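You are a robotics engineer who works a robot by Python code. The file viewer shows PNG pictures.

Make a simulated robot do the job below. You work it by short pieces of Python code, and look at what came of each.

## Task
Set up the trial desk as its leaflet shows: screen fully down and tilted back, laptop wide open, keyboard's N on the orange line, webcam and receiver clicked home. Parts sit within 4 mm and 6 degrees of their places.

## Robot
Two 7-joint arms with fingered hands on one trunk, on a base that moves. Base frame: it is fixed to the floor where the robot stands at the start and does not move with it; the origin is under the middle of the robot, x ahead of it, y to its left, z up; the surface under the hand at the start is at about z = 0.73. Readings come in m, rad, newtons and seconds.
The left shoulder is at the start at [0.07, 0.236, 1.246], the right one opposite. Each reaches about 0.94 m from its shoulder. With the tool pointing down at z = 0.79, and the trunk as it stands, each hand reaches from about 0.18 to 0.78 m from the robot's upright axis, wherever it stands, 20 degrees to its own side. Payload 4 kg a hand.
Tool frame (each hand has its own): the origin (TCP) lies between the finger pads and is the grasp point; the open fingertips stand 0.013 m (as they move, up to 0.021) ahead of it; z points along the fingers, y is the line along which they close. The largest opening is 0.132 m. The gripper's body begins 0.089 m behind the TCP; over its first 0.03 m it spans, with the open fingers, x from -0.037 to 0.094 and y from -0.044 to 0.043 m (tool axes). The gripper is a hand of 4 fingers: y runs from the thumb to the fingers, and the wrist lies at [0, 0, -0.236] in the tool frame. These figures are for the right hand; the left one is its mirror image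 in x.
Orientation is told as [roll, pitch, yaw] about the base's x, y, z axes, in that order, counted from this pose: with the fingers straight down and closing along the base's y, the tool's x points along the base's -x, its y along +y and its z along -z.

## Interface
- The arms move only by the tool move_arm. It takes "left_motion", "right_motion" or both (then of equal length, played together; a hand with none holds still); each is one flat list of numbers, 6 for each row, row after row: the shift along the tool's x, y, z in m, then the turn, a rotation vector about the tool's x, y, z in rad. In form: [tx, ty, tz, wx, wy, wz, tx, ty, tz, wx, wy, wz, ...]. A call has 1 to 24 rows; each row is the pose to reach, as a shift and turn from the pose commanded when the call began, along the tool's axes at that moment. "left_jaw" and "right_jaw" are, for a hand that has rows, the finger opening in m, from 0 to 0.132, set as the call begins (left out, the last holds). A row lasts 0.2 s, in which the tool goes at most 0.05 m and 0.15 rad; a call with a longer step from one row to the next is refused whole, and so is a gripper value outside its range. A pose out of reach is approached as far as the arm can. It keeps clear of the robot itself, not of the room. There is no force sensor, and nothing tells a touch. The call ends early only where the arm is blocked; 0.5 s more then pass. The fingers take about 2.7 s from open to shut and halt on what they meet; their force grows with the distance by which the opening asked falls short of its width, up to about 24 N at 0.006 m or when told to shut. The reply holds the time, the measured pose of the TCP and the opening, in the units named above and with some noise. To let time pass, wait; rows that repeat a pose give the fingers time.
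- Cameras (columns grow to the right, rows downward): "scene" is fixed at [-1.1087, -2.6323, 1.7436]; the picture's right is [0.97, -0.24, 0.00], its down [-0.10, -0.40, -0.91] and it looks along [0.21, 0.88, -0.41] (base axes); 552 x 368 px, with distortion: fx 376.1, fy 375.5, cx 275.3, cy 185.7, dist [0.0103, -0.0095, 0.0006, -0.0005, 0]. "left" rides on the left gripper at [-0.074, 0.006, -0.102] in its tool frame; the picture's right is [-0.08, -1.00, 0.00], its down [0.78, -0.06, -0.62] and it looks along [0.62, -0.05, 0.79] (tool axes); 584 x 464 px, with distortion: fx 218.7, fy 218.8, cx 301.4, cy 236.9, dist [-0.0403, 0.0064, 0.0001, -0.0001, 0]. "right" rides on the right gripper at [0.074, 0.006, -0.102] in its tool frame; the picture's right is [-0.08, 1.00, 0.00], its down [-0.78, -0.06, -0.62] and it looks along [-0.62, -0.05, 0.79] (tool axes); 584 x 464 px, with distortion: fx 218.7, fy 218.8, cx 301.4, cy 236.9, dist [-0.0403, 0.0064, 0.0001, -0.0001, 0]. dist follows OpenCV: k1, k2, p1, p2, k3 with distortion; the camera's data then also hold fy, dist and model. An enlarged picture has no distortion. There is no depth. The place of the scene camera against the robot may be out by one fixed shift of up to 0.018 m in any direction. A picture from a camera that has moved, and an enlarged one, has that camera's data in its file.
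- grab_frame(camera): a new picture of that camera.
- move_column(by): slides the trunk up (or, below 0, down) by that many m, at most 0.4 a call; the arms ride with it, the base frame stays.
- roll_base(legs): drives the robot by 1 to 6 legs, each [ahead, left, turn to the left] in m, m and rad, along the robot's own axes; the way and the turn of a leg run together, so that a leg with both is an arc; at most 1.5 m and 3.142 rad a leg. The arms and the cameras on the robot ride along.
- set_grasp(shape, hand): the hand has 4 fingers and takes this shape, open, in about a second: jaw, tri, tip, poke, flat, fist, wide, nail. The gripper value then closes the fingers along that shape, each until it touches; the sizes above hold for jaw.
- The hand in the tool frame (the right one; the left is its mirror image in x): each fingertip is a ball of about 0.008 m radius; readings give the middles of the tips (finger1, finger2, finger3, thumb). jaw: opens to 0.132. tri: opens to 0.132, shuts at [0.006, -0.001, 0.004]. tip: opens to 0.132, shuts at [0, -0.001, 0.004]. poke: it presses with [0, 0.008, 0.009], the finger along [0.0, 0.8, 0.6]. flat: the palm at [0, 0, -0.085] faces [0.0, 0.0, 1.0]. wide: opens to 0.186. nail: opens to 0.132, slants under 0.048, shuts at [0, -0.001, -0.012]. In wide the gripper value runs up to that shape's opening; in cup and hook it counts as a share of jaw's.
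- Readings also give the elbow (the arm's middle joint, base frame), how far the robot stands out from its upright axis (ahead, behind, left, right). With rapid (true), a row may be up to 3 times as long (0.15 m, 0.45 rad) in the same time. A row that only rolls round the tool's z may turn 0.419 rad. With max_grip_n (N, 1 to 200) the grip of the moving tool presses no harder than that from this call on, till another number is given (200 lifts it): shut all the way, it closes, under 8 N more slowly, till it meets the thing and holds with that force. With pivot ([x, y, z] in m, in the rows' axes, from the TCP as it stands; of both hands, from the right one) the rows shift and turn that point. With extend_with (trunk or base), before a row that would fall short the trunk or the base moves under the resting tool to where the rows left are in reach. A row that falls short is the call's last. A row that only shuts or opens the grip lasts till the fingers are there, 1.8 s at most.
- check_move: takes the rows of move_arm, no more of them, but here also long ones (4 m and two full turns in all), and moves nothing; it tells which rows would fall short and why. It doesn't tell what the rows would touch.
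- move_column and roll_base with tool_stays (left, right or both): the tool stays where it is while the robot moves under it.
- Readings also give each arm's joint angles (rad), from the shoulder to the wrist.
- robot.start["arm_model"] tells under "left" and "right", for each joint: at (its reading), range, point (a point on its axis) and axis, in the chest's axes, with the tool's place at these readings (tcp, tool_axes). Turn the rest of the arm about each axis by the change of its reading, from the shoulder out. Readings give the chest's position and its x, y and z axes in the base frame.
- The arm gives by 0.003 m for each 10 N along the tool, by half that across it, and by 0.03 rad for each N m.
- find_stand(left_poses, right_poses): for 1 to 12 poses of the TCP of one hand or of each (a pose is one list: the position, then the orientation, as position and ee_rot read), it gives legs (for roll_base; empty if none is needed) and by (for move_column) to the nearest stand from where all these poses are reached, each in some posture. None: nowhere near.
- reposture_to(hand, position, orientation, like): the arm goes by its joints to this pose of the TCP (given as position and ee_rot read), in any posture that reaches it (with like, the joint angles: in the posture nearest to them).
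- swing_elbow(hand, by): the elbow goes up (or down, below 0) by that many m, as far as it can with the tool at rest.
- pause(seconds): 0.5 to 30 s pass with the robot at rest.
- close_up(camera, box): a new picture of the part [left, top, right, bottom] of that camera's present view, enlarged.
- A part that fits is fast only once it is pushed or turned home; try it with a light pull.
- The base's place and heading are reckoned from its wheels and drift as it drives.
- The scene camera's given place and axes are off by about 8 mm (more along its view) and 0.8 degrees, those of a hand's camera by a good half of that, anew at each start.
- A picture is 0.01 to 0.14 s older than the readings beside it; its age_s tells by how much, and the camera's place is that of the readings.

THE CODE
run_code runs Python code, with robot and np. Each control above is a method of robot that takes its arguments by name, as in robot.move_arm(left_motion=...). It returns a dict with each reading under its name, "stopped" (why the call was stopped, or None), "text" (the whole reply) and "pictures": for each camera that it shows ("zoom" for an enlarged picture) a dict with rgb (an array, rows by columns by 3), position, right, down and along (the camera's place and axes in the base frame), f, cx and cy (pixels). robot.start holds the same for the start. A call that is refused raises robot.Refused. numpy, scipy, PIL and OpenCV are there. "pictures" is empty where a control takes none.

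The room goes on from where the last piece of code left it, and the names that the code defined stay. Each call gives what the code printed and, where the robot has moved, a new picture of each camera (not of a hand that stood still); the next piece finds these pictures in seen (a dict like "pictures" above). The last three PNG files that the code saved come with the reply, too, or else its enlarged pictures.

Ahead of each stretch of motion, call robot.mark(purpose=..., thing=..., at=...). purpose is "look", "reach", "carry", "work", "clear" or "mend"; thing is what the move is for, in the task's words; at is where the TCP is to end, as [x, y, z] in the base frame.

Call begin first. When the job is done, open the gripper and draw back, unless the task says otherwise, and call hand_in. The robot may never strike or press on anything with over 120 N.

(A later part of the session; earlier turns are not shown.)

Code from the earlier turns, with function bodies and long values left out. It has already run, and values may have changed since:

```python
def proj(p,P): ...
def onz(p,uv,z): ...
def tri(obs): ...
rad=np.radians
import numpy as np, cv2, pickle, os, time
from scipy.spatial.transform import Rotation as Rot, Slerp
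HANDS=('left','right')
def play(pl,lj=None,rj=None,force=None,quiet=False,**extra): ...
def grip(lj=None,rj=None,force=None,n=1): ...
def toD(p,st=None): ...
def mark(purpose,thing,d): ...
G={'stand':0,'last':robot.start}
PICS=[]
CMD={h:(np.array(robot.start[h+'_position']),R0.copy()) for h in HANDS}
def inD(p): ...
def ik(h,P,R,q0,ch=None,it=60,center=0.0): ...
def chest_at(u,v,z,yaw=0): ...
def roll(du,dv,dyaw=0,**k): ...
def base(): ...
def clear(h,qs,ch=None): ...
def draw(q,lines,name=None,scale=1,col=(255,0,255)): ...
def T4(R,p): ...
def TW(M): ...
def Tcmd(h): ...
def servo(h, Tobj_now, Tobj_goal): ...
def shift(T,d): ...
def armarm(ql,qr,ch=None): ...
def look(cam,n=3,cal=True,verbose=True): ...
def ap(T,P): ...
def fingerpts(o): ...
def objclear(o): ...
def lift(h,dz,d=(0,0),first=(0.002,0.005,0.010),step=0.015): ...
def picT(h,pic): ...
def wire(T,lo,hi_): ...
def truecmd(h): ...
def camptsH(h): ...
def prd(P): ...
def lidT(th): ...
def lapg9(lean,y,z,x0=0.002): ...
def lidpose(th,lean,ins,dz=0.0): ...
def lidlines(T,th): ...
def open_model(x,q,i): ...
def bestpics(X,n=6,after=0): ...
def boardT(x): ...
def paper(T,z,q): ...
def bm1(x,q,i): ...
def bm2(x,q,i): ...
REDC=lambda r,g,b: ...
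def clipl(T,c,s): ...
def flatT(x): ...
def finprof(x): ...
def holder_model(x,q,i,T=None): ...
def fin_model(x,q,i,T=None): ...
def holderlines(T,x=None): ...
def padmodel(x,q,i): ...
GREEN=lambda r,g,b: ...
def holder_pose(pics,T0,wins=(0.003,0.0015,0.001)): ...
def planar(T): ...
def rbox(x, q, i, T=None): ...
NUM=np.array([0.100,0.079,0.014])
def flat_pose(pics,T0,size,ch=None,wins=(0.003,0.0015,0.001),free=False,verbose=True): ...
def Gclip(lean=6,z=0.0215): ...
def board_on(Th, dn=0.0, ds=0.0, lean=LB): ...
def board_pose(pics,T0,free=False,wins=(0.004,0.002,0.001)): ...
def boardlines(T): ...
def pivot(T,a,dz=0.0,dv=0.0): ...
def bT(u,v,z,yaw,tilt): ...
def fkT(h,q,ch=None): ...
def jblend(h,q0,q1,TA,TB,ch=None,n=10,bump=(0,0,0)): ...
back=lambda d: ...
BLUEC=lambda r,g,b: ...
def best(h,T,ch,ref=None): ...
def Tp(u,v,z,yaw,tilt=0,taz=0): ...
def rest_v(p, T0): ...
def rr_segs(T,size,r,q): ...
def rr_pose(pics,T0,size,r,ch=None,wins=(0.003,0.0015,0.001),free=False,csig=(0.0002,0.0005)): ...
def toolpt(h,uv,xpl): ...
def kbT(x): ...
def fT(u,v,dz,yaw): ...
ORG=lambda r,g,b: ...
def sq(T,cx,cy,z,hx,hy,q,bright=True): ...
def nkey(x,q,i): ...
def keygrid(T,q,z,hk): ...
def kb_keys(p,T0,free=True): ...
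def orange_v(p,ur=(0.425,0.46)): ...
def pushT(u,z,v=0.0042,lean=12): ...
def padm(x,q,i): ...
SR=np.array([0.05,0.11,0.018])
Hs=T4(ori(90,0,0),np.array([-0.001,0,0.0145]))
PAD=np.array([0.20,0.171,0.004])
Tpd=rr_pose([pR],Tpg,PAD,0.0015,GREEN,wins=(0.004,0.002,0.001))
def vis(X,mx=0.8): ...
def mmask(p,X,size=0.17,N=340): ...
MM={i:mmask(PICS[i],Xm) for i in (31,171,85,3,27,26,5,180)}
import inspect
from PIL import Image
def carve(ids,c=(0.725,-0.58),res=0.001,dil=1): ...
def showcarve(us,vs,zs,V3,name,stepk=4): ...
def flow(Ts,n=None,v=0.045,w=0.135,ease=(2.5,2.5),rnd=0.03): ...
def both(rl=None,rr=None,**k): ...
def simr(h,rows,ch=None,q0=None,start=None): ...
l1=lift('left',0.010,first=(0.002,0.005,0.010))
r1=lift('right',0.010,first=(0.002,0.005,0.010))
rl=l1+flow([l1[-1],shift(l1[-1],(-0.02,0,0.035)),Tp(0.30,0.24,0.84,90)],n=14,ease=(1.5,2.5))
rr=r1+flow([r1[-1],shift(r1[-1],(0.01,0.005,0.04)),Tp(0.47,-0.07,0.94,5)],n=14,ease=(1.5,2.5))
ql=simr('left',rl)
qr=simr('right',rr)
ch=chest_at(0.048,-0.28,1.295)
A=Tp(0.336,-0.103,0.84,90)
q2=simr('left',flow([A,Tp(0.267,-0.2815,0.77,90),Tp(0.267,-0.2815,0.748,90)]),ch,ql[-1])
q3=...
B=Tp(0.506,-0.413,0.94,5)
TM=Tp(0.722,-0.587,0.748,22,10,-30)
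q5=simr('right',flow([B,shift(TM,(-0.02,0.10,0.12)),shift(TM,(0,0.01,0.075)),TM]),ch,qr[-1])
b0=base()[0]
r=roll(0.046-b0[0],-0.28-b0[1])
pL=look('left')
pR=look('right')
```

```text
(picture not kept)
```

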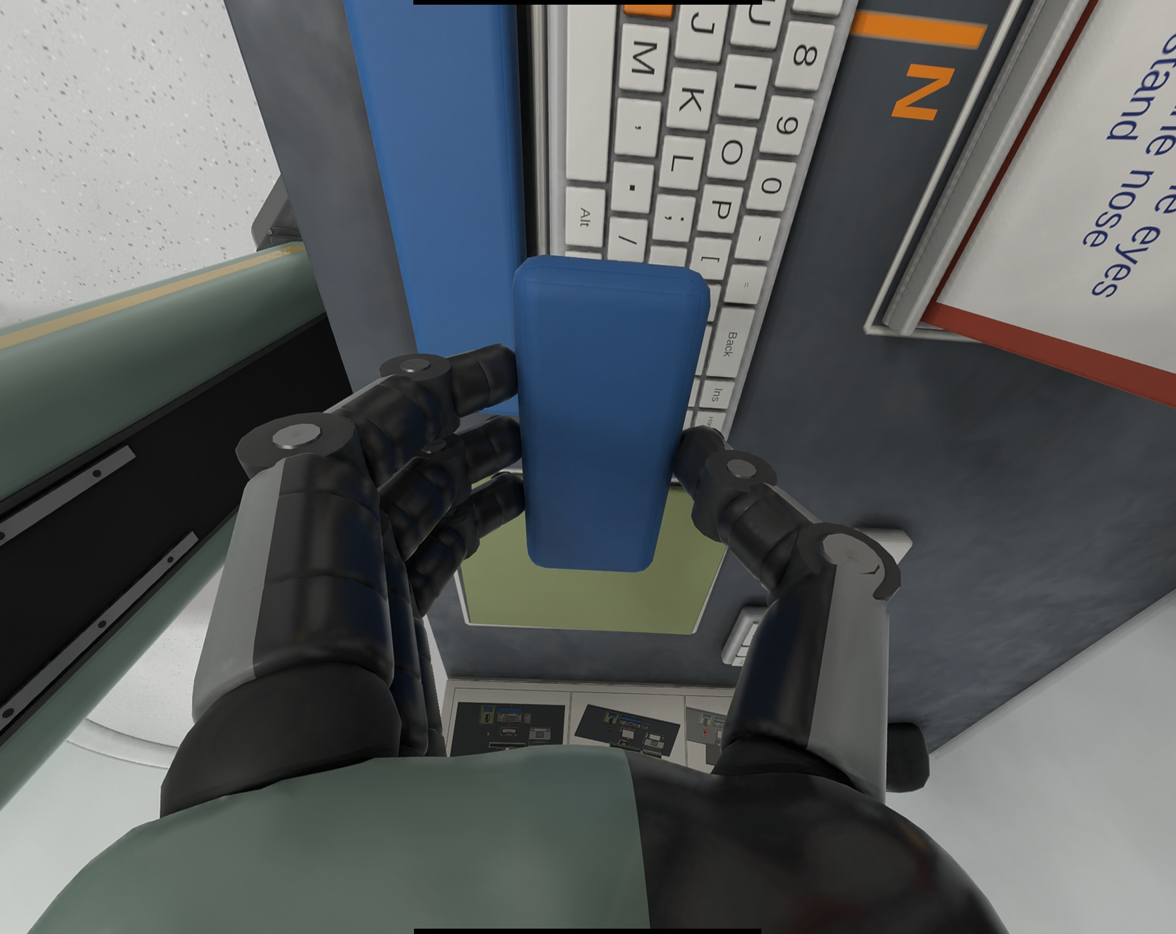

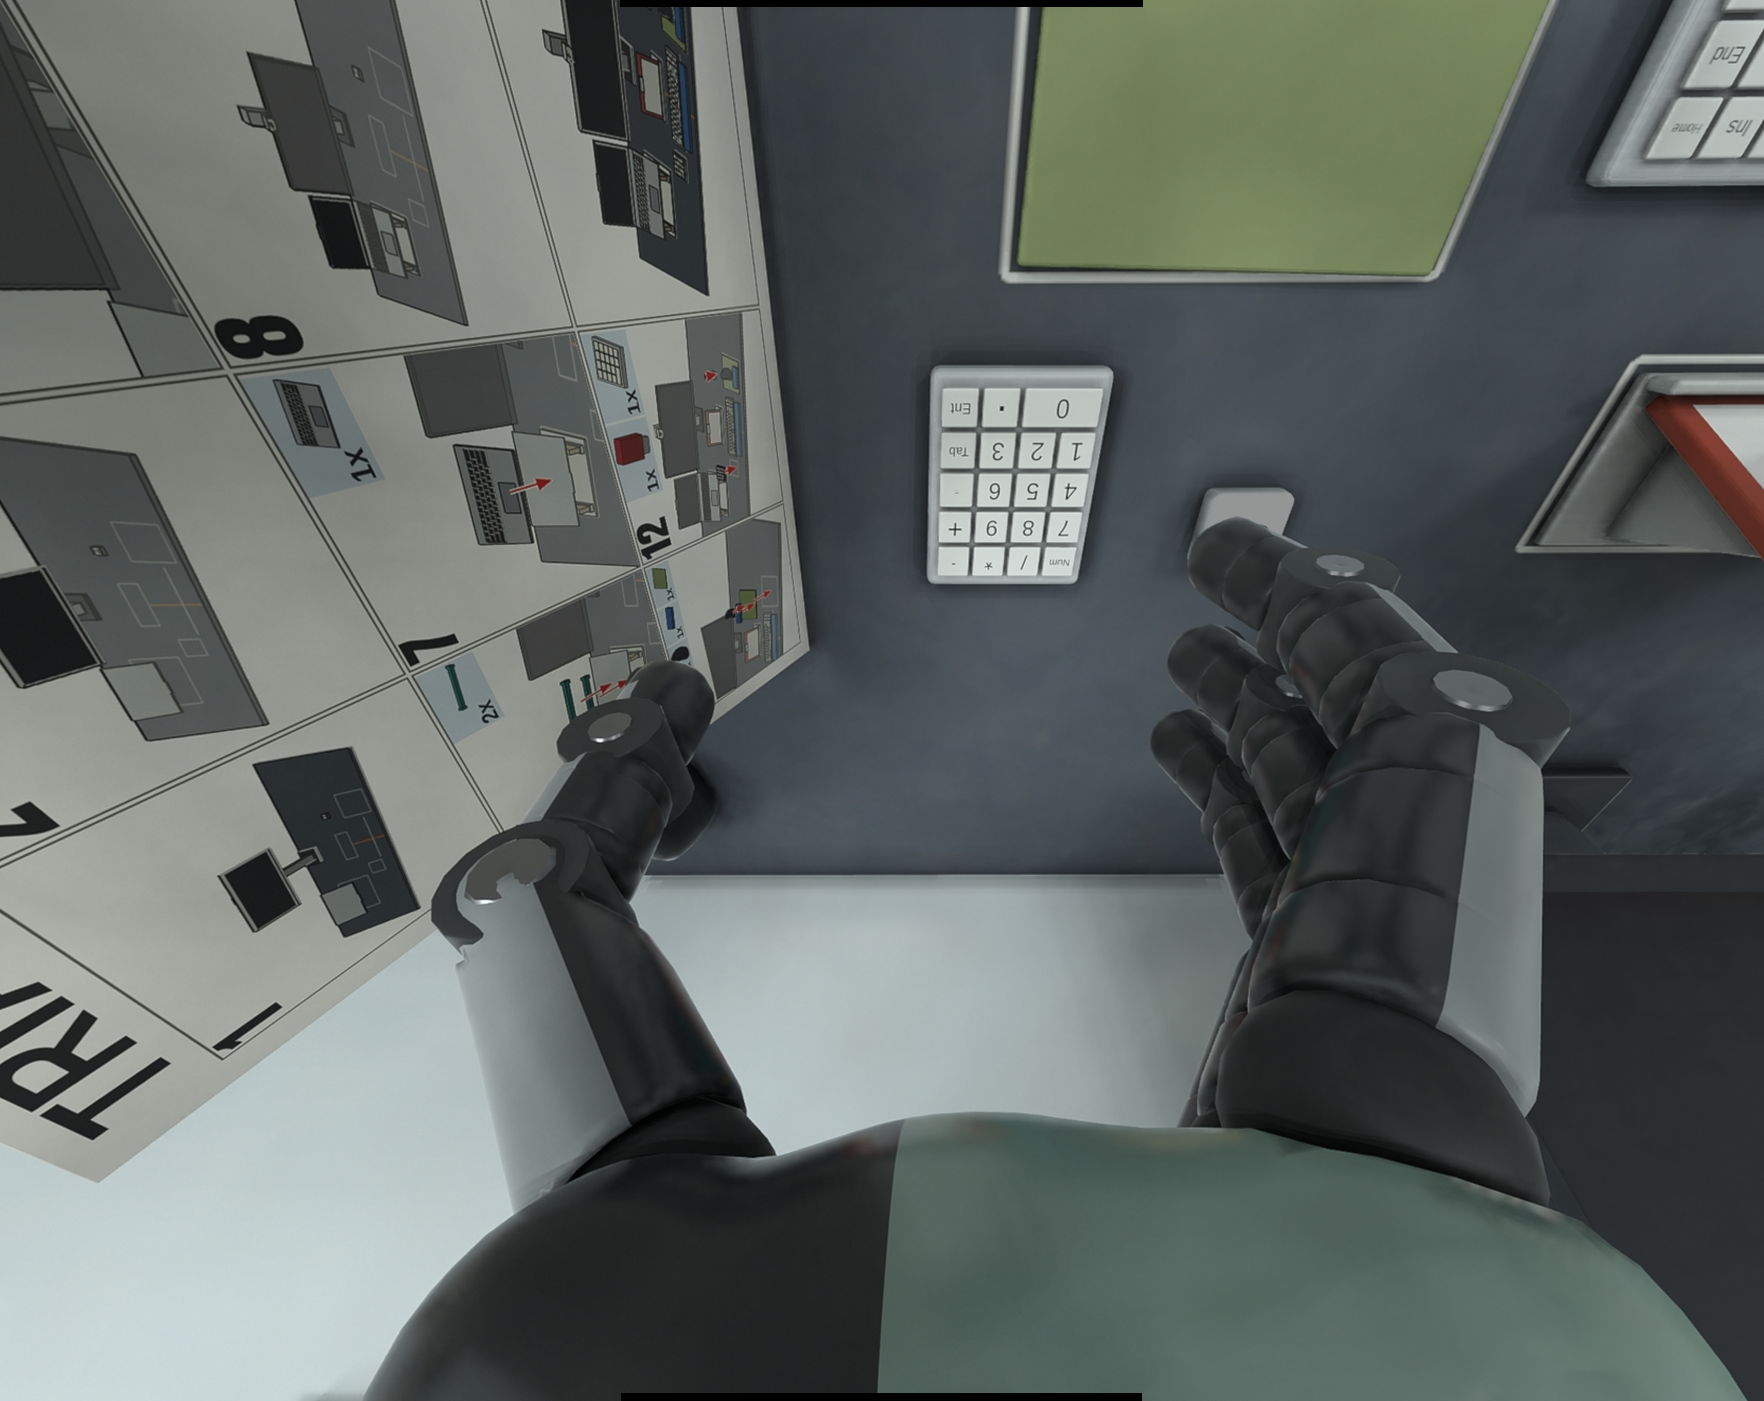

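```python
a=inD(PICS[207]); b=inD(PICS[205])
print('leaflet corner',tri([(a,(810,650)),(b,(177*1.5,463*1.5))]), onz(a,(810,650),0.7335))
c0=onz(a,(810,650),0.7335)
# top corner: ray cut with the plane of the same u
ray=onz(a,(99,1182),0.0)-a['position']; 
for u in (0.615,0.622,0.63): print(u,np.round(a['position']+ray*(u-a['position'][0])/ray[0],3))
print(np.round(Hs,4)); print(SR, NUM)
T0=picT('left',pL)@Hs if abs(Hs[2,3])<0.1 else None
print(np.round(T0,4))
Tn0=flat_pose([207,205],fT(0.522,-0.367,0,0),NUM) if False else None
```

```text
leaflet corner (array([ 0.6172, -0.4702,  0.7357]), [0.00032379519023565404, 0.00032379519023593224]) [ 0.619  -0.4706  0.7335]
0.615 [ 0.615 -0.619  0.996]
0.622 [ 0.622 -0.626  0.994]
0.63 [ 0.63  -0.635  0.992]
[[-0.     -1.      0.     -0.001 ]
 [-1.      0.      0.      0.    ]
 [ 0.      0.     -1.      0.0145]
 [ 0.      0.      0.      1.    ]]
[0.05  0.11  0.018] [0.1   0.079 0.014]
[[ 1.      0.0026 -0.0023  0.3319]
 [-0.0026  1.      0.0025 -0.0983]
 [ 0.0023 -0.0025  1.      0.8256]
 [ 0.      0.      0.      1.    ]]
at 552 s; pictures: none, as the robot has not moved
```

```python
Tsg=fT(0.267,-0.2815,0.004,-0.5)
print(np.round(Tsg,4))
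TLh=shift(Tsg,(0,0,0.006))@np.linalg.inv(Hs)
rl=flow([Tcmd('left'),shift(TLh,(0.005,0.02,0.035)),TLh],n=11)
TM=Tp(0.722,-0.587,0.748,22,9,-40); ax=np.array([np.cos(rad(22)),np.sin(rad(22)),0])
TRh=Tp(0.745,-0.515,0.855,22,9,-40)
rr=flow([Tcmd('right'),Tp(0.66,-0.45,0.89,15,6,-40),TRh],n=11)
ql=simr('left',rl); qr=simr('right',rr); print(min(armarm(a,b) for a,b in zip(ql,qr)))
r2=flow([TRh,shift(TM,0.032*ax+[0,0.005,0.088]),shift(TM,0.025*ax+[0,0,0.055]),TM],v=0.02)
q5=simr('right',r2,None,qr[-1])
cp=camptsH('right'); print([objclear(ap(T,cp))['leaflet'] for T in r2]); print([round(0.833-ap(T,fingerpts(0.11))[:,0].max(),3) for T in r2])
def chk(rl=None,rr=None):
    kw={}
    for h,rows in (('left',rl),('right',rr)):
        if not rows: continue
        P0,R0_=CMD[h]; m=[]
        for T in rows:
            P,R_=TW(T); m+=list(R0_.T@(P-P0))+list(Rot.from_matrix(R0_.T@R_).as_rotvec())
        kw[h+'_motion']=[float(x) for x in m]
    t=robot.check_move(**kw)['text']; print(t[:600])
chk(rl,rr)
```

```text
[[ 1.      0.0087  0.      0.267 ]
 [-0.0087  1.     -0.     -0.2815]
 [-0.      0.      1.      0.7345]
 [ 0.      0.      0.      1.    ]]
left rows 11 worst 0.0000 margin 0.13 [ 1.2  -0.01 -2.1   1.99 -1.24 -0.55  0.43] elbow [ 0.44 -0.07  1.15]
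  clearance {'desk': (0.106, 'cam')}
right rows 11 worst 0.0000 margin 0.25 [ 1.44  0.28 -1.83  0.75 -1.22 -0.02  0.12] elbow [ 0.45 -0.58  1.24]
  clearance {'leaflet': (0.054, 'cam'), 'wall': (0.044, 'box')}
(0.222, 'fore', 'upper')
right rows 11 worst 0.0000 margin 0.24 [ 1.16  0.34 -1.5   0.53 -1.1  -0.25 -0.26] elbow [ 0.43 -0.6   1.16]
  clearance {'leaflet': (0.02, 'cam'), 'wall': (0.039, 'box'), 'desk': (0.091, 'cam')}
[0.055, 0.046, 0.033, 0.024, 0.016, 0.007, 0.013, 0.013, 0.022, 0.026, 0.028]
[np.float64(0.063), np.float64(0.061), np.float64(0.06), np.float64(0.059), np.float64(0.059), np.float64(0.063), np.float64(0.068), np.float64(0.074), np.float64(0.08), np.float64(0.085), np.float64(0.086)]
every row is in reach
left fingertips at the last pose, as now bent (base frame): [[0.293, -0.184, 0.75], [0.299, -0.206, 0.75], [0.304, -0.228, 0.75], [0.36, -0.191, 0.751]]
right fingertips at the last pose, as now bent (base frame): [[0.796, -0.275, 0.84], [0.815, -0.261, 0.842], [0.833, -0.248, 0.842], [0.882, -0.355, 0.86]]
at 552 s; pictures: scene
```

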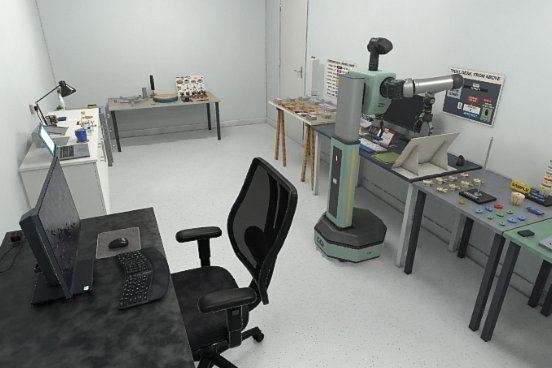

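```python
mark('carry','short rest',(0.267,-0.2815,0.749))
r=both(rl,rr,rj=0.11)
pL=look('left'); pR=look('right')
Ts2=rr_pose([pL['id']],picT('left',pL)@Hs,SR,0.009,BLUEC,free=True)
Tpd2=flat_pose([pL['id'],207],Tpd,PADS if 'PADS' in globals() else np.array([0.2,0.17,0.004]),GREEN)
Image.fromarray(pL['rgb']).resize((1176,934)).save('a.png'); Image.fromarray(pR['rgb']).save('b.png')
```

```text
left t=555.5 desk=[ 0.2681 -0.2812  0.7551] err_mm=[0.8 1.6 0.1] err_mrad=[ 3. -0. -2.] grip=0.0444 j=[ 1.25 -0.04 -2.15  2.01 -1.19 -0.53  0.47] elbow=[ 0.44 -0.08  1.17]
right t=555.5 desk=[ 0.7458 -0.5155  0.8551] err_mm=[ 0.9 -0.3  0.1] err_mrad=[-1.  4. -6.] grip=0.1073 j=[ 1.59  0.24 -2.22  0.9  -1.03  0.24  0.38] elbow=[ 0.46 -0.57  1.28]
pic 208 left n 6 ['padu0', 'padv1'] e [-0.3  0.2 -0.5 -0.4 -0.6  0. ] stand [247.   -0.3  10. ] z 0.7311
pic 209 right n 0 [] e [0. 0. 0. 0. 0. 0.] stand [247.   -0.3  10. ] z 0.7311
Traceback (most recent call last):
  File "code291", line 5, in <module>
    Ts2=rr_pose([pL['id']],picT('left',pL)@Hs,SR,0.009,BLUEC,free=True)
  File "code258", line 14, in rr_pose
    x,E=bundle(pics,[(lambda x,q,i:rr_segs(T0@dT(x),size,r,q),ch)],np.zeros(6),[0.001]*3+[0.005]*3,wins=wins,csig=csig,prior=pr,verbose=False)
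        ~~~~~~^^^^^^^^^^^^^^^^^^^^^^^^^^^^^^^^^^^^^^^^^^^^^^^^^^^^^^^^^^^^^^^^^^^^^^^^^^^^^^^^^^^^^^^^^^^^^^^^^^^^^^^^^^^^^^^^^^^^^^^^^^^^^^^^
  File "code104", line 3, in bundle
    qs=[inD(p) for p in pics]; n=len(x0); sc=np.array(sc,float)
        ~~~^^^
AttributeError: 'int' object has no attribute 'get'
at 555 s; pictures: scene, right, left, z.png
```

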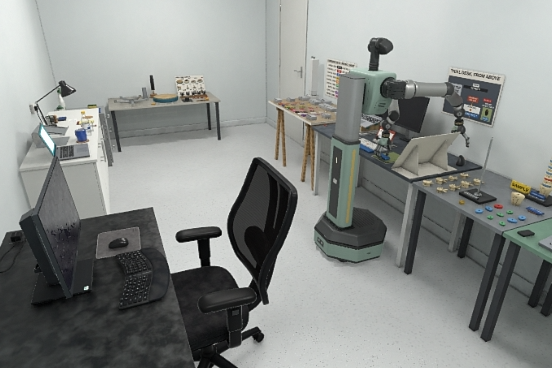

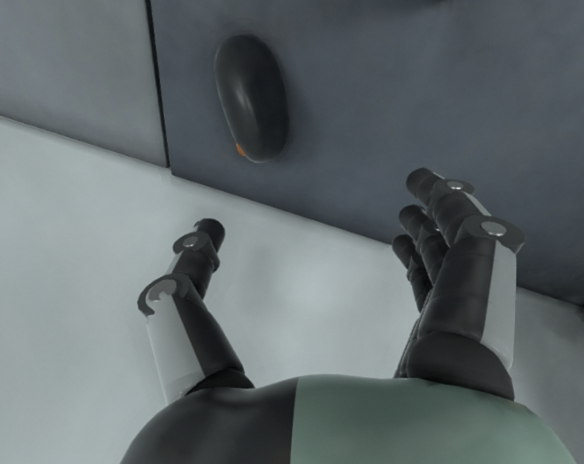

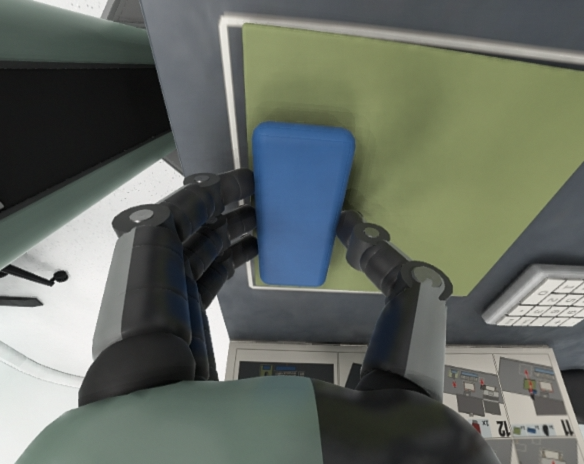

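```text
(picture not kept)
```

```python
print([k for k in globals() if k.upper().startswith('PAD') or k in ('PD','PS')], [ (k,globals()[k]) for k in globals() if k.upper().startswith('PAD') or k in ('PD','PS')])
Ts2=rr_pose([pL],picT('left',pL)@Hs,SR,0.009,BLUEC,free=True)
print(np.round(Tpd,4))
```

```text
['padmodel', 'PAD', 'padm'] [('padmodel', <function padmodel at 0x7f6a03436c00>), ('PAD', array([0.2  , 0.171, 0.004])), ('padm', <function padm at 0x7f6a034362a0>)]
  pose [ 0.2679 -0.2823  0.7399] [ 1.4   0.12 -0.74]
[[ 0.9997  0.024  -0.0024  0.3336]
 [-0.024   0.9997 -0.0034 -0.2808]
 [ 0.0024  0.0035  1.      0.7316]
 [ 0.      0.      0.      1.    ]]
at 555 s; pictures: none, as the robot has not moved
```

```python
Tpd2=flat_pose([pL],Tpd,PAD,GREEN); Tpd3=flat_pose([PICS[207],PICS[205],pL],Tpd,PAD,GREEN)
ol=[np.array([[0.2298,-0.3716,0.731],[0.4386,-0.3716,0.731],[0.4386,-0.1923,0.731],[0.2298,-0.1923,0.731],[0.2298,-0.3716,0.731]])]
draw(inD(pL),wire(Ts2,[-0.025,-0.055,0],[0.025,0.055,0.018])+wire(Tpd2,[-0.1,-0.0855,0],[0.1,0.0855,0.004])+ol,'a.png')
Image.fromarray(np.clip((pR['rgb']/255.)**0.7*255,0,255).astype(np.uint8)).save('b.png')
```

```text
pose [ 0.3381 -0.2811  0.7314] [ 0.22 -0.07 -1.21]
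  pose [ 0.3366 -0.281   0.7315] [ 0.2  -0.26 -1.26]
at 555 s; pictures: a.png, b.png
```

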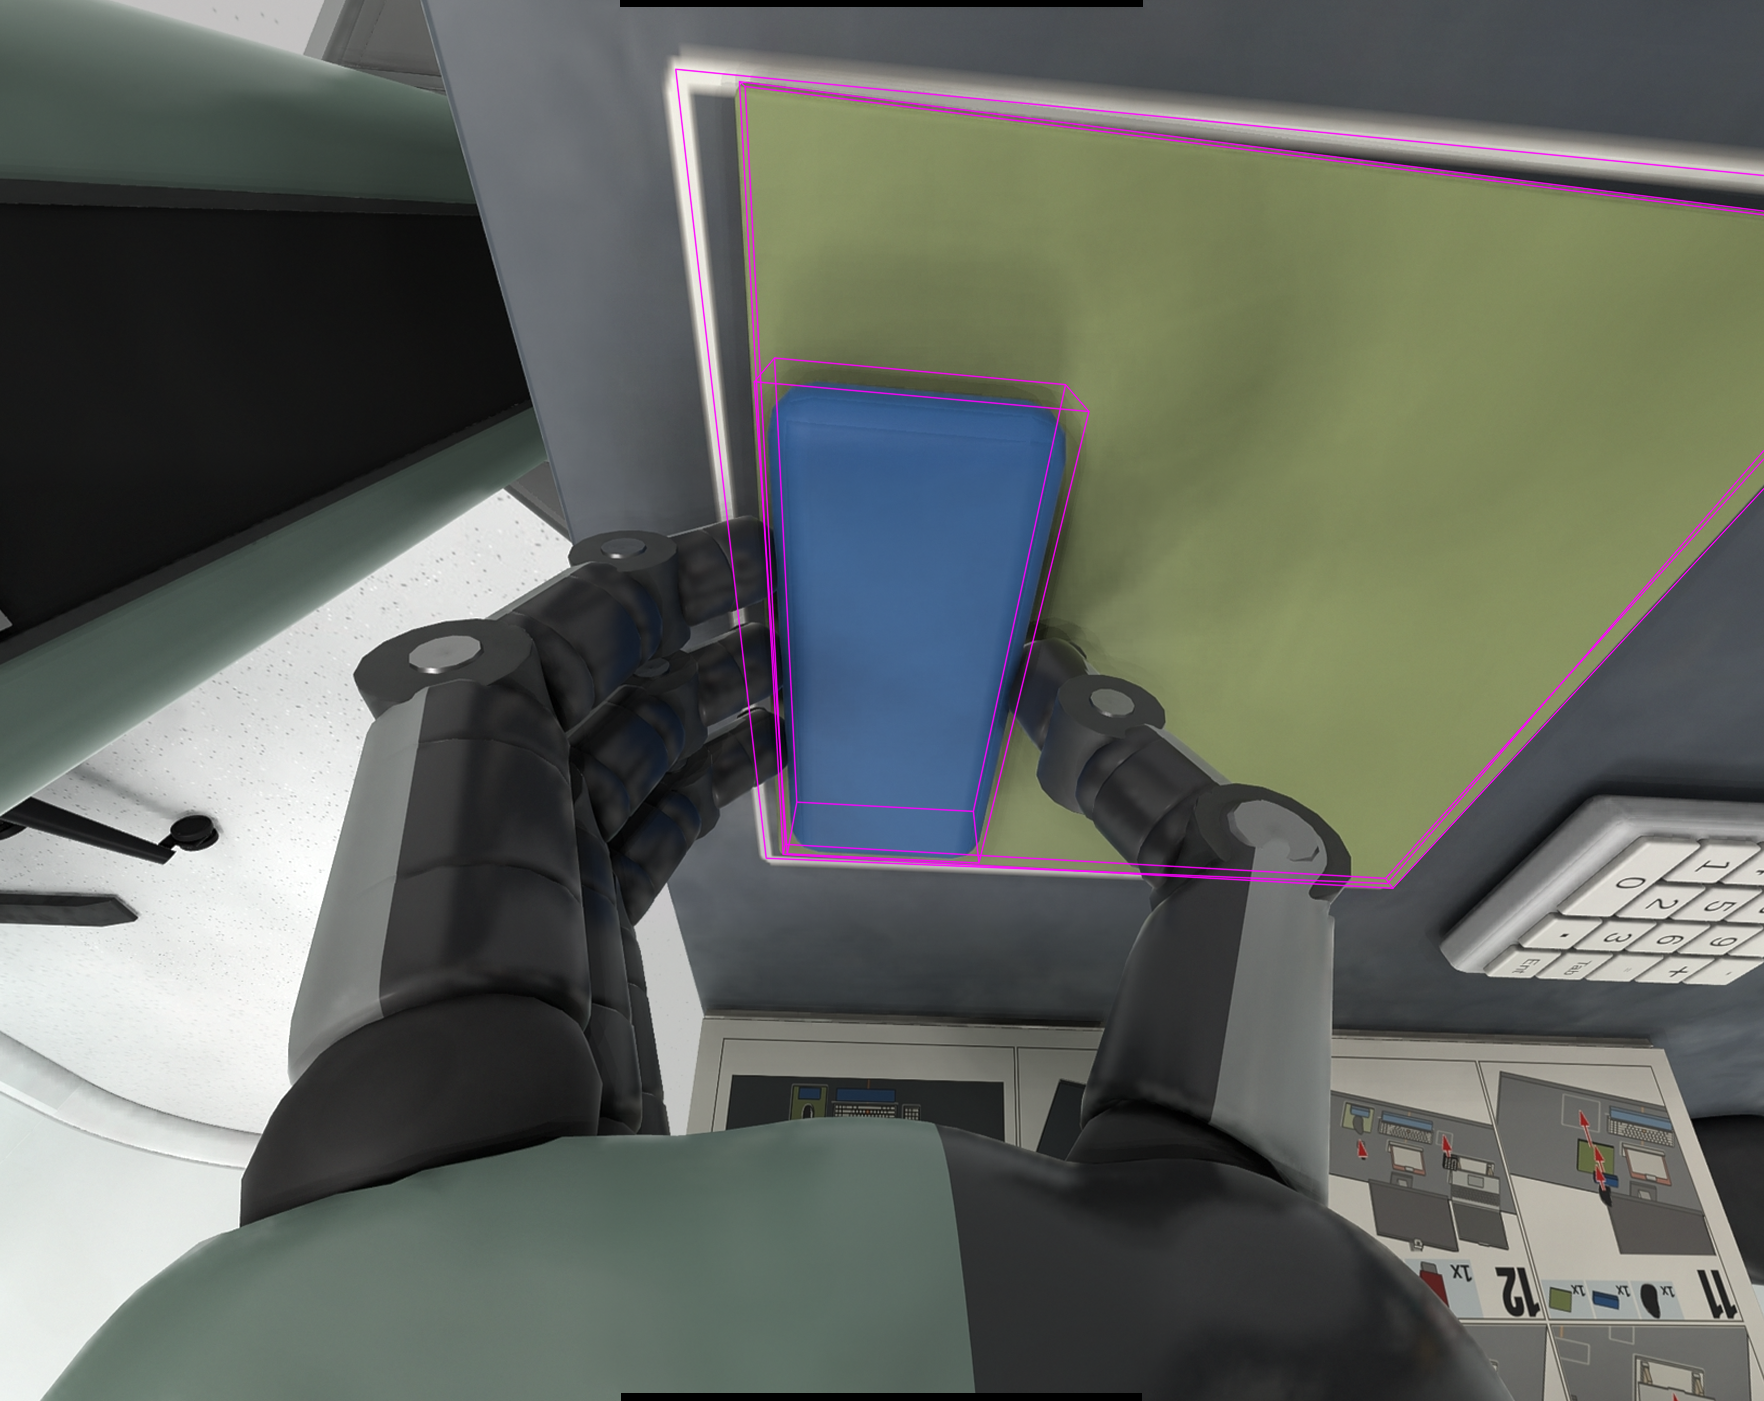

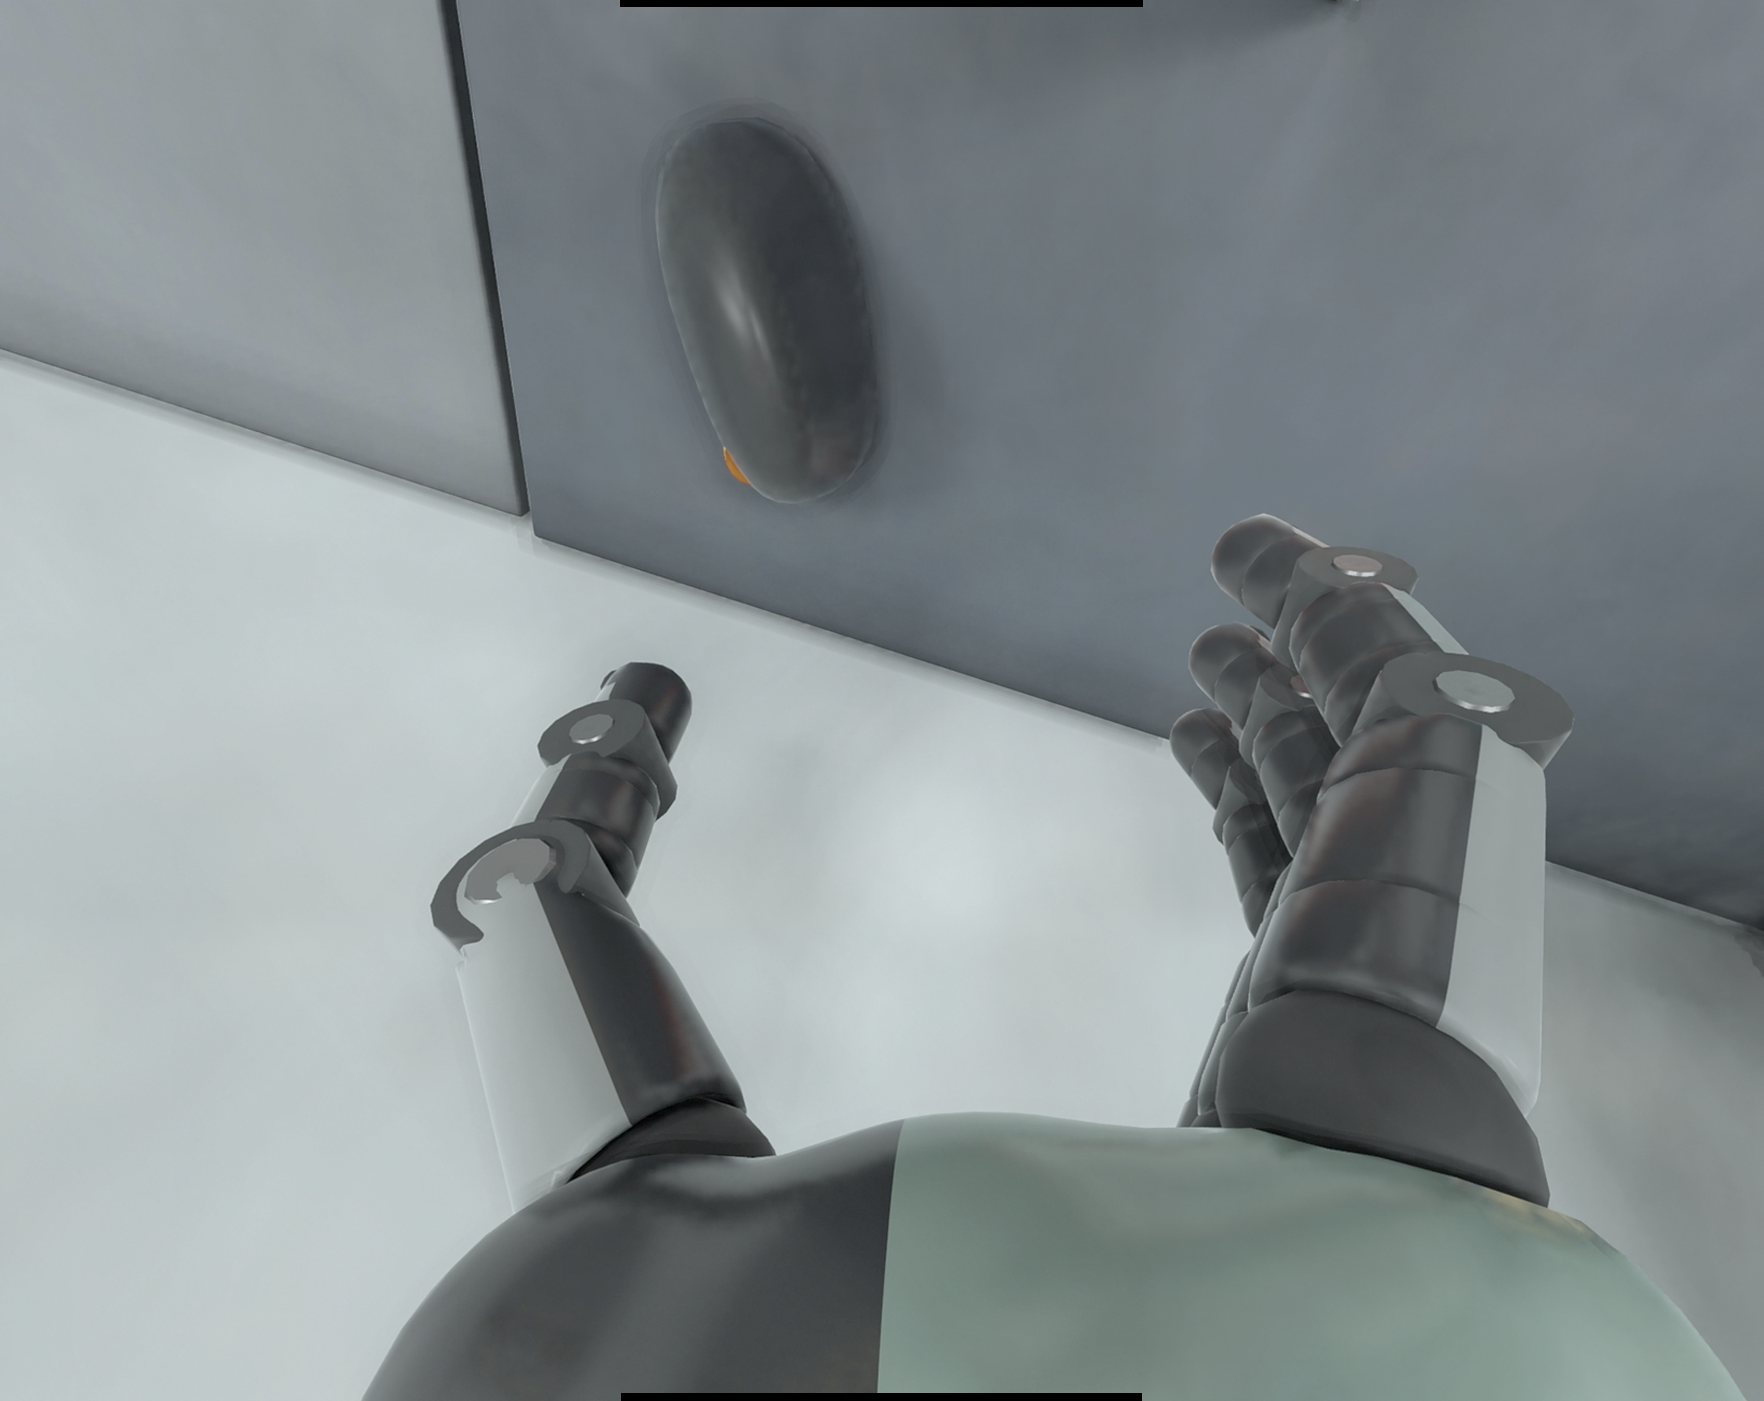

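```python
for i in (203,205,207,208):
    print(i,end=' '); flat_pose([PICS[i]],shift(Tpd,(0.002,0,0)),PAD,GREEN)
def prof(p,A,B,z,n=200):
    q=inD(p); t=np.linspace(0,1,n)[:,None]; P=np.c_[np.array(A)*(1-t)+np.array(B)*t,np.full(n,z)]; uv=proj(q,P).astype(np.float32)
    im=np.asarray(q['rgb']).astype(np.float32); return P,cv2.remap(im,uv[:,0][None],uv[:,1][None],cv2.INTER_LINEAR)[0]
def gap(p,axis,c0,other,sgn):
    A=[c0-0.012*sgn,other]; B=[c0+0.016*sgn,other]
    if axis==1: A=A[::-1]; B=B[::-1]
    P,c=prof(p,A,B,0.7311,281); wv=c[:,2]; m=wv>(wv.max()+np.median(wv[:40]))/2; line=P[m,axis].mean(); w=m.sum()*0.1
    o=[]
    for z in (0.7311,0.7351):
        P,c=prof(p,A,B,z,281); g=c[:,1]-c[:,2]; k=np.argmax(g>np.median(g[-30:])*0.5); o.append(P[k,axis])
    return 'line %.4f w %.1f edge(z0) %.4f edge(top) %.4f'%(line,w,o[0],o[1])
for v in (-0.21,-0.25,-0.36): print('207 far',v,gap(PICS[207],0,0.4386,v,-1)); print('205 far',v,gap(PICS[205],0,0.4386,v,-1))
for v in (-0.205,-0.22,-0.235): print('208 front',v,gap(PICS[208],0,0.2298,v,1)); print('203 front',v,gap(PICS[203],0,0.2298,v,1))
for u in (0.39,0.42): print('207 right',u,gap(PICS[207],1,-0.3716,u,1)); print('205 left',u,gap(PICS[205],1,-0.1923,u,-1))
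for u in (0.26,0.33): print('208 left',u,gap(PICS[208],1,-0.1923,u,-1))
```

```text
203   pose [ 0.3338 -0.2808  0.7312] [ 0.23 -0.11 -1.38]
205   pose [ 0.3366 -0.2791  0.7315] [ 0.23 -0.12 -1.27]
207   pose [ 0.3363 -0.2809  0.7316] [ 0.2  -0.13 -1.34]
208   pose [ 0.3371 -0.2811  0.7314] [ 0.19 -0.07 -1.27]
207 far -0.21 line 0.4392 w 1.2 edge(z0) 0.4381 edge(top) 0.4380
205 far -0.21 line 0.4399 w 1.1 edge(z0) 0.4390 edge(top) 0.4384
207 far -0.25 line 0.4389 w 2.6 edge(z0) 0.4371 edge(top) 0.4370
205 far -0.25 line 0.4394 w 2.0 edge(z0) 0.4380 edge(top) 0.4374
207 far -0.36 line 0.4386 w 3.3 edge(z0) 0.4345 edge(top) 0.4343
205 far -0.36 line 0.4390 w 3.3 edge(z0) 0.4354 edge(top) 0.4348
208 front -0.205 line 0.2298 w 3.3 edge(z0) 0.2379 edge(top) 0.2388
203 front -0.205 line 0.2299 w 3.3 edge(z0) 0.2337 edge(top) 0.2357
208 front -0.22 line 0.2298 w 3.3 edge(z0) 0.2376 edge(top) 0.2384
203 front -0.22 line 0.2298 w 3.2 edge(z0) 0.2333 edge(top) 0.2353
208 front -0.235 line 0.2298 w 3.1 edge(z0) 0.2178 edge(top) 0.2178
203 front -0.235 line 0.2298 w 3.1 edge(z0) 0.2330 edge(top) 0.2349
207 right 0.39 line -0.3716 w 3.1 edge(z0) -0.3656 edge(top) -0.3662
205 left 0.39 line -0.1916 w 2.6 edge(z0) -0.1976 edge(top) -0.1960
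207 right 0.42 line -0.3717 w 3.4 edge(z0) -0.3664 edge(top) -0.3670
205 left 0.42 line -0.1917 w 2.8 edge(z0) -0.1985 edge(top) -0.1969
208 left 0.26 line -0.1962 w 24.2 edge(z0) -0.1934 edge(top) -0.1939
208 left 0.33 line -0.1923 w 2.4 edge(z0) -0.1949 edge(top) -0.1954
at 555 s; pictures: none, as the robot has not moved
```

```python
Tk=picT('left',pL)@Hs; print(np.round(Tk[:3,3],4))
Tnow=Tk.copy(); Tnow[:2,3]=(Tk[:2,3]+Ts2[:2,3])/2
goal=fT(0.2695,-0.2806,0.0036,-0.6)
Tg=servo('left',Tnow,goal); print(np.round(Tg[:3,3]-Tcmd('left')[:3,3],4))
mark('carry','short rest',Tg[:3,3])
r=both([shift(Tg,(0,0,0.004)),shift(Tg,(0,0,0.0018)),Tg])
pL=look('left'); Ts3=rr_pose([pL],picT('left',pL)@Hs,SR,0.009,BLUEC,free=True); Tpd2=flat_pose([pL],Tpd2,PAD,GREEN); print(np.round((picT('left',pL)@Hs)[:3,3],4))
```

```text
[ 0.2665 -0.2824  0.7414]
[ 0.0023  0.0018 -0.0073]
left t=556.2 desk=[ 0.269  -0.2801  0.7499] err_mm=[-0.   0.9  2.2] err_mrad=[ 5.  2. -1.] grip=0.0448 j=[ 1.24 -0.03 -2.16  2.   -1.17 -0.53  0.44] elbow=[ 0.44 -0.08  1.16]
pic 210 left n 6 ['padu0', 'padv1'] e [-0.1  0.3 -0.5 -0.7  0.1  0.2] stand [247.5  -0.    9.8] z 0.7311
  pose [ 0.2703 -0.2804  0.7357] [ 0.64  0.15 -0.68]
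  pose [ 0.341  -0.2812  0.7311] [ 0.26 -0.07 -1.2 ]
[ 0.2686 -0.2804  0.7362]
at 556 s; pictures: scene, left, z.png
```

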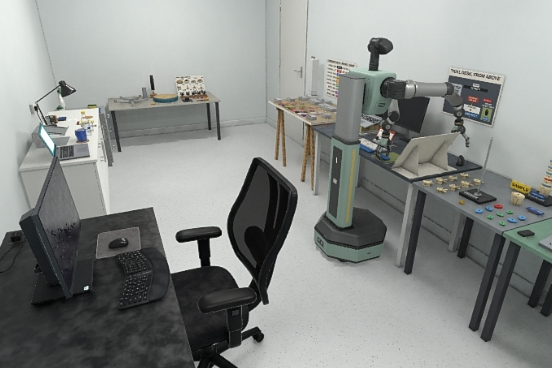

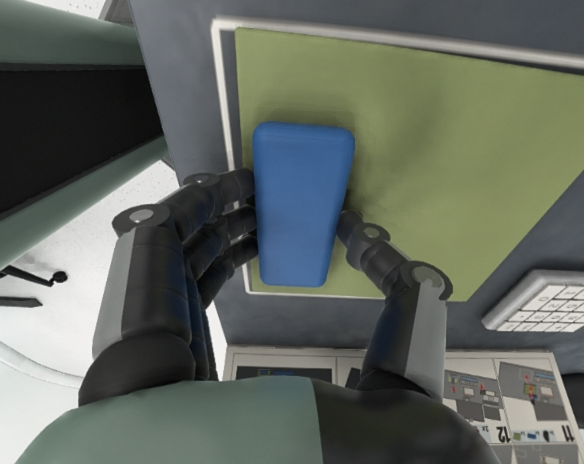

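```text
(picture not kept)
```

```python
for v in (-0.205,-0.215,-0.222): print('front',v,gap(pL,0,0.2298,v,1))
for u in (0.30,0.33,0.36): print('left',u,gap(pL,1,-0.1923,u,-1))
flat_pose([pL],fT(0.3366,-0.281,0.001,-1.3),PAD,GREEN,wins=(0.0015,0.001))
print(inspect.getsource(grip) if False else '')
```

```text
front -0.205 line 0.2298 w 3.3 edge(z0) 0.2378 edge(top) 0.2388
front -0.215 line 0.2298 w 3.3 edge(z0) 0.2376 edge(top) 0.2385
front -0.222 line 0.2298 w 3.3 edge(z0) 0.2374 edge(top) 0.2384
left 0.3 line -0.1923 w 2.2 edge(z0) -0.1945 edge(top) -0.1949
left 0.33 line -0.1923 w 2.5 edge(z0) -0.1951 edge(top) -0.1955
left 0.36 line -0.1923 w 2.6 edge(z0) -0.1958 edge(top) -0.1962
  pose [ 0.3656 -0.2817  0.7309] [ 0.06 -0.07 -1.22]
at 556 s; pictures: none, as the robot has not moved
```

```python
Xm=(0.722,-0.585,0.76)
for i in (209,205):
    MM[i]=mmask(PICS[i],Xm)
Image.fromarray(np.hstack([MM[209][2],MM[205][2]])).save('b.png')
for ids in ([171,3,27,26,5,180,209,205],[171,209,205,180]):
    us,vs,zs,V3=carve(ids,dil=2); showcarve(us,vs,zs,V3,'a.png' if len(ids)>4 else 'c.png'); print()
q=inD(PICS[209]); print('desk corner',onz(q,(536,537),0.7305),onz(q,(1170,741),0.7305))
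```

```text
z 0.001 c [ 0.7237 -0.5872] size [100.6  59.3] ang 24.2
z 0.009 c [ 0.7228 -0.587 ] size [99.8 58.6] ang 22.4
z 0.017 c [ 0.7222 -0.5861] size [96.  56.5] ang 21.8
z 0.025 c [ 0.7215 -0.5851] size [91.5 53.7] ang 21.8
z 0.033 c [ 0.7204 -0.5831] size [85.  50.2] ang 24.0
z 0.041 c [ 0.7196 -0.5815] size [78.5 45.8] ang 23.2
z 0.049 c [ 0.7175 -0.5787] size [70.1 39.2] ang 22.6
z 0.057 c [ 0.7137 -0.5779] size [60.6 30.2] ang 11.3
z 0.065 c [ 0.7115 -0.5725] size [17. 39.] ang 90.0

z 0.001 c [ 0.7247 -0.5891] size [101.6  68.7] ang 25.2
z 0.009 c [ 0.723 -0.587] size [100.2  66.2] ang 26.6
z 0.017 c [ 0.722  -0.5843] size [97.2 63.6] ang 23.2
z 0.025 c [ 0.7207 -0.5816] size [92.2 61.1] ang 23.2
z 0.033 c [ 0.7193 -0.579 ] size [86.1 58.8] ang 24.4
z 0.041 c [ 0.7179 -0.5765] size [78.7 56.4] ang 24.4
z 0.049 c [ 0.7165 -0.5741] size [70.7 54. ] ang 25.2
z 0.057 c [ 0.715  -0.5713] size [62.3 51.1] ang 24.4
z 0.065 c [ 0.7107 -0.5632] size [47.5 35.1] ang 21.8

Traceback (most recent call last):
  File "code297", line 8, in <module>
    q=inD(PICS[209]); print('desk corner',onz(q,(536,537),0.7305),onz(q,(1170,741),0.7305))
                                          ~~~^^^^^^^^^^^^^^^^^^^^
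  File "code3", line 22, in onz
    d=ray(p,uv); return p['position']+d*(z-p['position'][2])/d[2]
TypeError: 'numpy.ndarray' object is not callable
at 556 s; pictures: b.png, a.png, c.png
```

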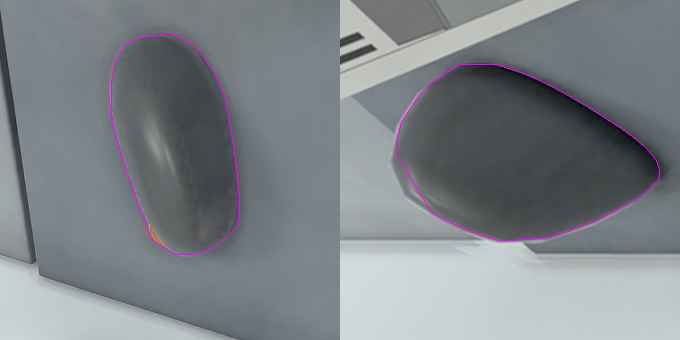

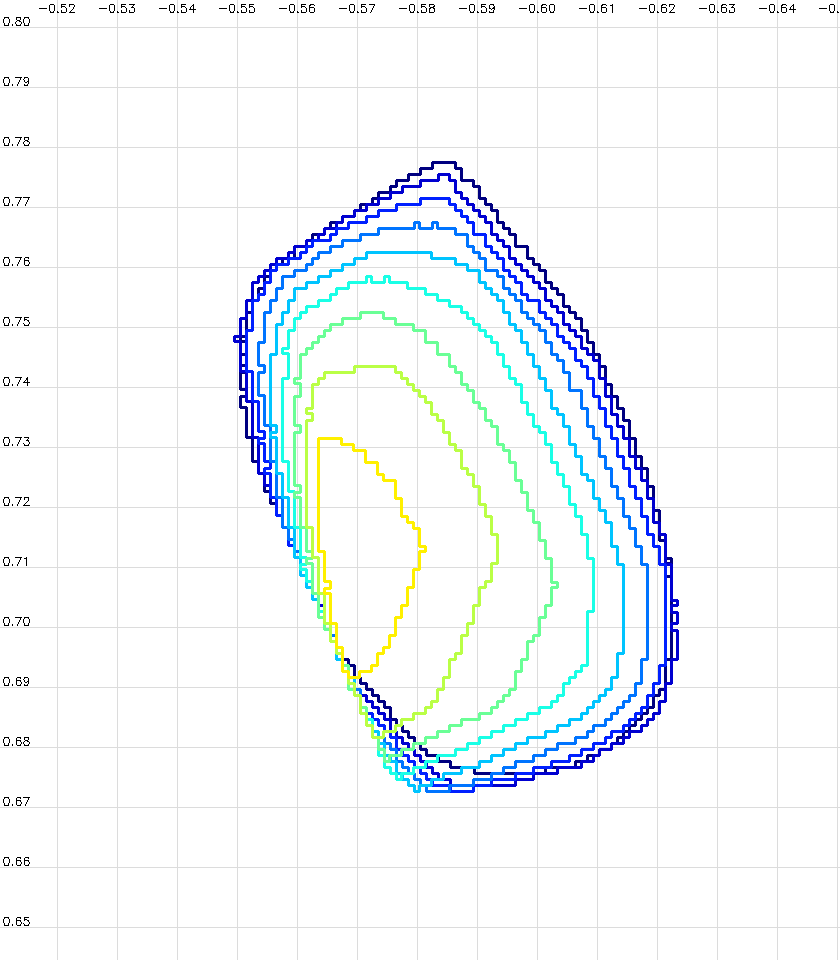

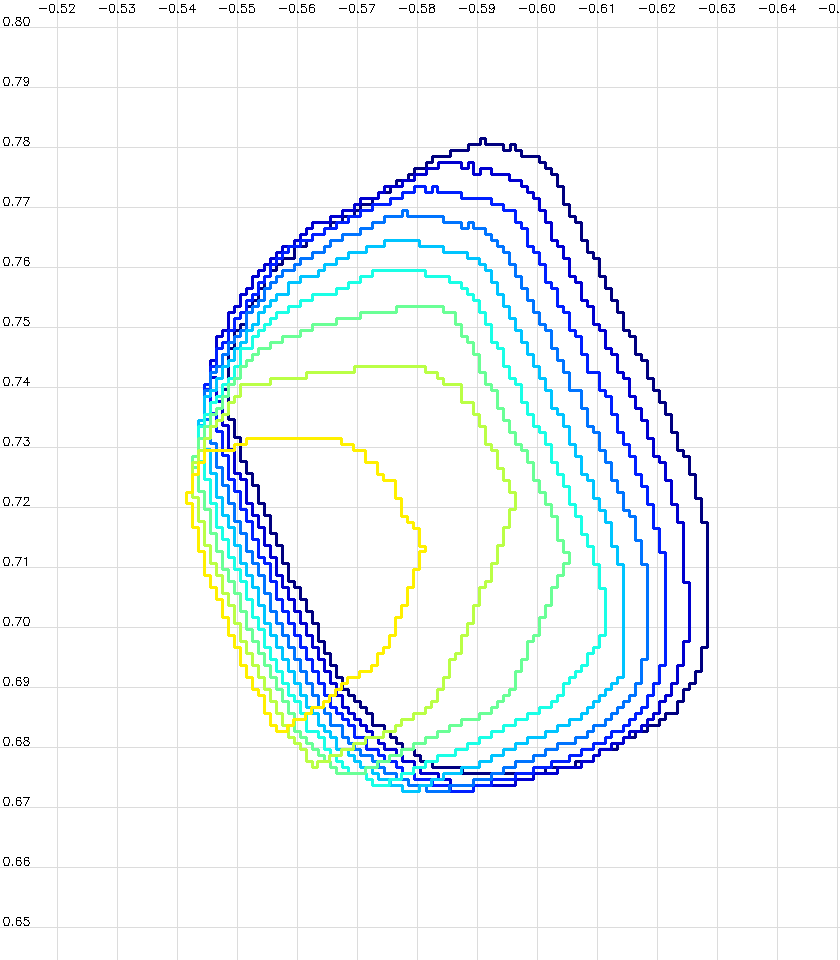

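```python
def ray(p,uv):
    d=np.asarray(p['along'])+(uv[0]-p['cx'])/p['f']*np.asarray(p['right'])+(uv[1]-p['cy'])/p.get('fy',p['f'])*np.asarray(p['down'])
    return d/np.linalg.norm(d)
import types,dis
def gl(code):
    s={i.argval for i in dis.get_instructions(code) if i.opname=='LOAD_GLOBAL'}
    for c in code.co_consts:
        if isinstance(c,types.CodeType): s|=gl(c)
    return s
def users(names):
    for k,f in list(globals().items()):
        if isinstance(f,types.FunctionType) and f.__code__.co_filename.startswith('code'):
            u_=gl(f.__code__)&set(names)
            if u_: print(k,f.__code__.co_filename,u_)
users(['ray','ax','a','b','c0','q','gap','prof','chk','both','flow','goal','us','vs','zs','ol','cp','TM','A','B','ch','rl','rr','Tg','Tk','Xm','l1','r1','r2','b0','big','ims','m','pre','T0','T'])
q=inD(PICS[209]); X=np.array([0.75,-0.6,0.7305]); print(onz(q,proj(q,X),0.7305)); print('desk corner',onz(q,(536,537),0.7305),onz(q,(1170,741),0.7305))
ALLG=set()
for k,f in list(globals().items()):
    if isinstance(f,types.FunctionType) and f.__code__.co_filename.startswith('code'): ALLG|=gl(f.__code__)
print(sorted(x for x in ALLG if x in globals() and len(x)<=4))
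```

```text
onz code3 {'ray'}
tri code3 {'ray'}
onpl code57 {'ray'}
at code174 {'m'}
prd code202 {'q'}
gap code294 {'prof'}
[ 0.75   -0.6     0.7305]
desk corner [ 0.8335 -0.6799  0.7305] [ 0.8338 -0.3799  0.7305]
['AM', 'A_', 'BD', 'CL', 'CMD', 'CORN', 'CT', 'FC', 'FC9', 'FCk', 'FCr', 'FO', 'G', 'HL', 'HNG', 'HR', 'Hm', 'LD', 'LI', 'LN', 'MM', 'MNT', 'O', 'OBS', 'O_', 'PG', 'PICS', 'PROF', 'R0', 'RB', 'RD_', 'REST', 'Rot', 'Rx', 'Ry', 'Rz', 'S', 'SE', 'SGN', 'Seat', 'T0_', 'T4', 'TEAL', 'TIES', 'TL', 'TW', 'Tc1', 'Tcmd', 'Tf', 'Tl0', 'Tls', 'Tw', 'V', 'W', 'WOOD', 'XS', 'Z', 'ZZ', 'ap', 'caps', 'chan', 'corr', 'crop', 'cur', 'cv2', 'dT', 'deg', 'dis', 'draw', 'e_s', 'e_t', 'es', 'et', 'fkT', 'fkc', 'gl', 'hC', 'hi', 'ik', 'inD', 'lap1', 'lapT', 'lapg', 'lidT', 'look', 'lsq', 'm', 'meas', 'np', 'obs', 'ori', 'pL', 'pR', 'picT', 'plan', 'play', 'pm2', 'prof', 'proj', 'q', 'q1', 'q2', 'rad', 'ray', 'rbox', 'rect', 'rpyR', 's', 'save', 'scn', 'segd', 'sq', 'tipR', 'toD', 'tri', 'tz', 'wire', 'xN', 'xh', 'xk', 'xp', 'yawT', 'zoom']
at 556 s; pictures: none, as the robot has not moved
```

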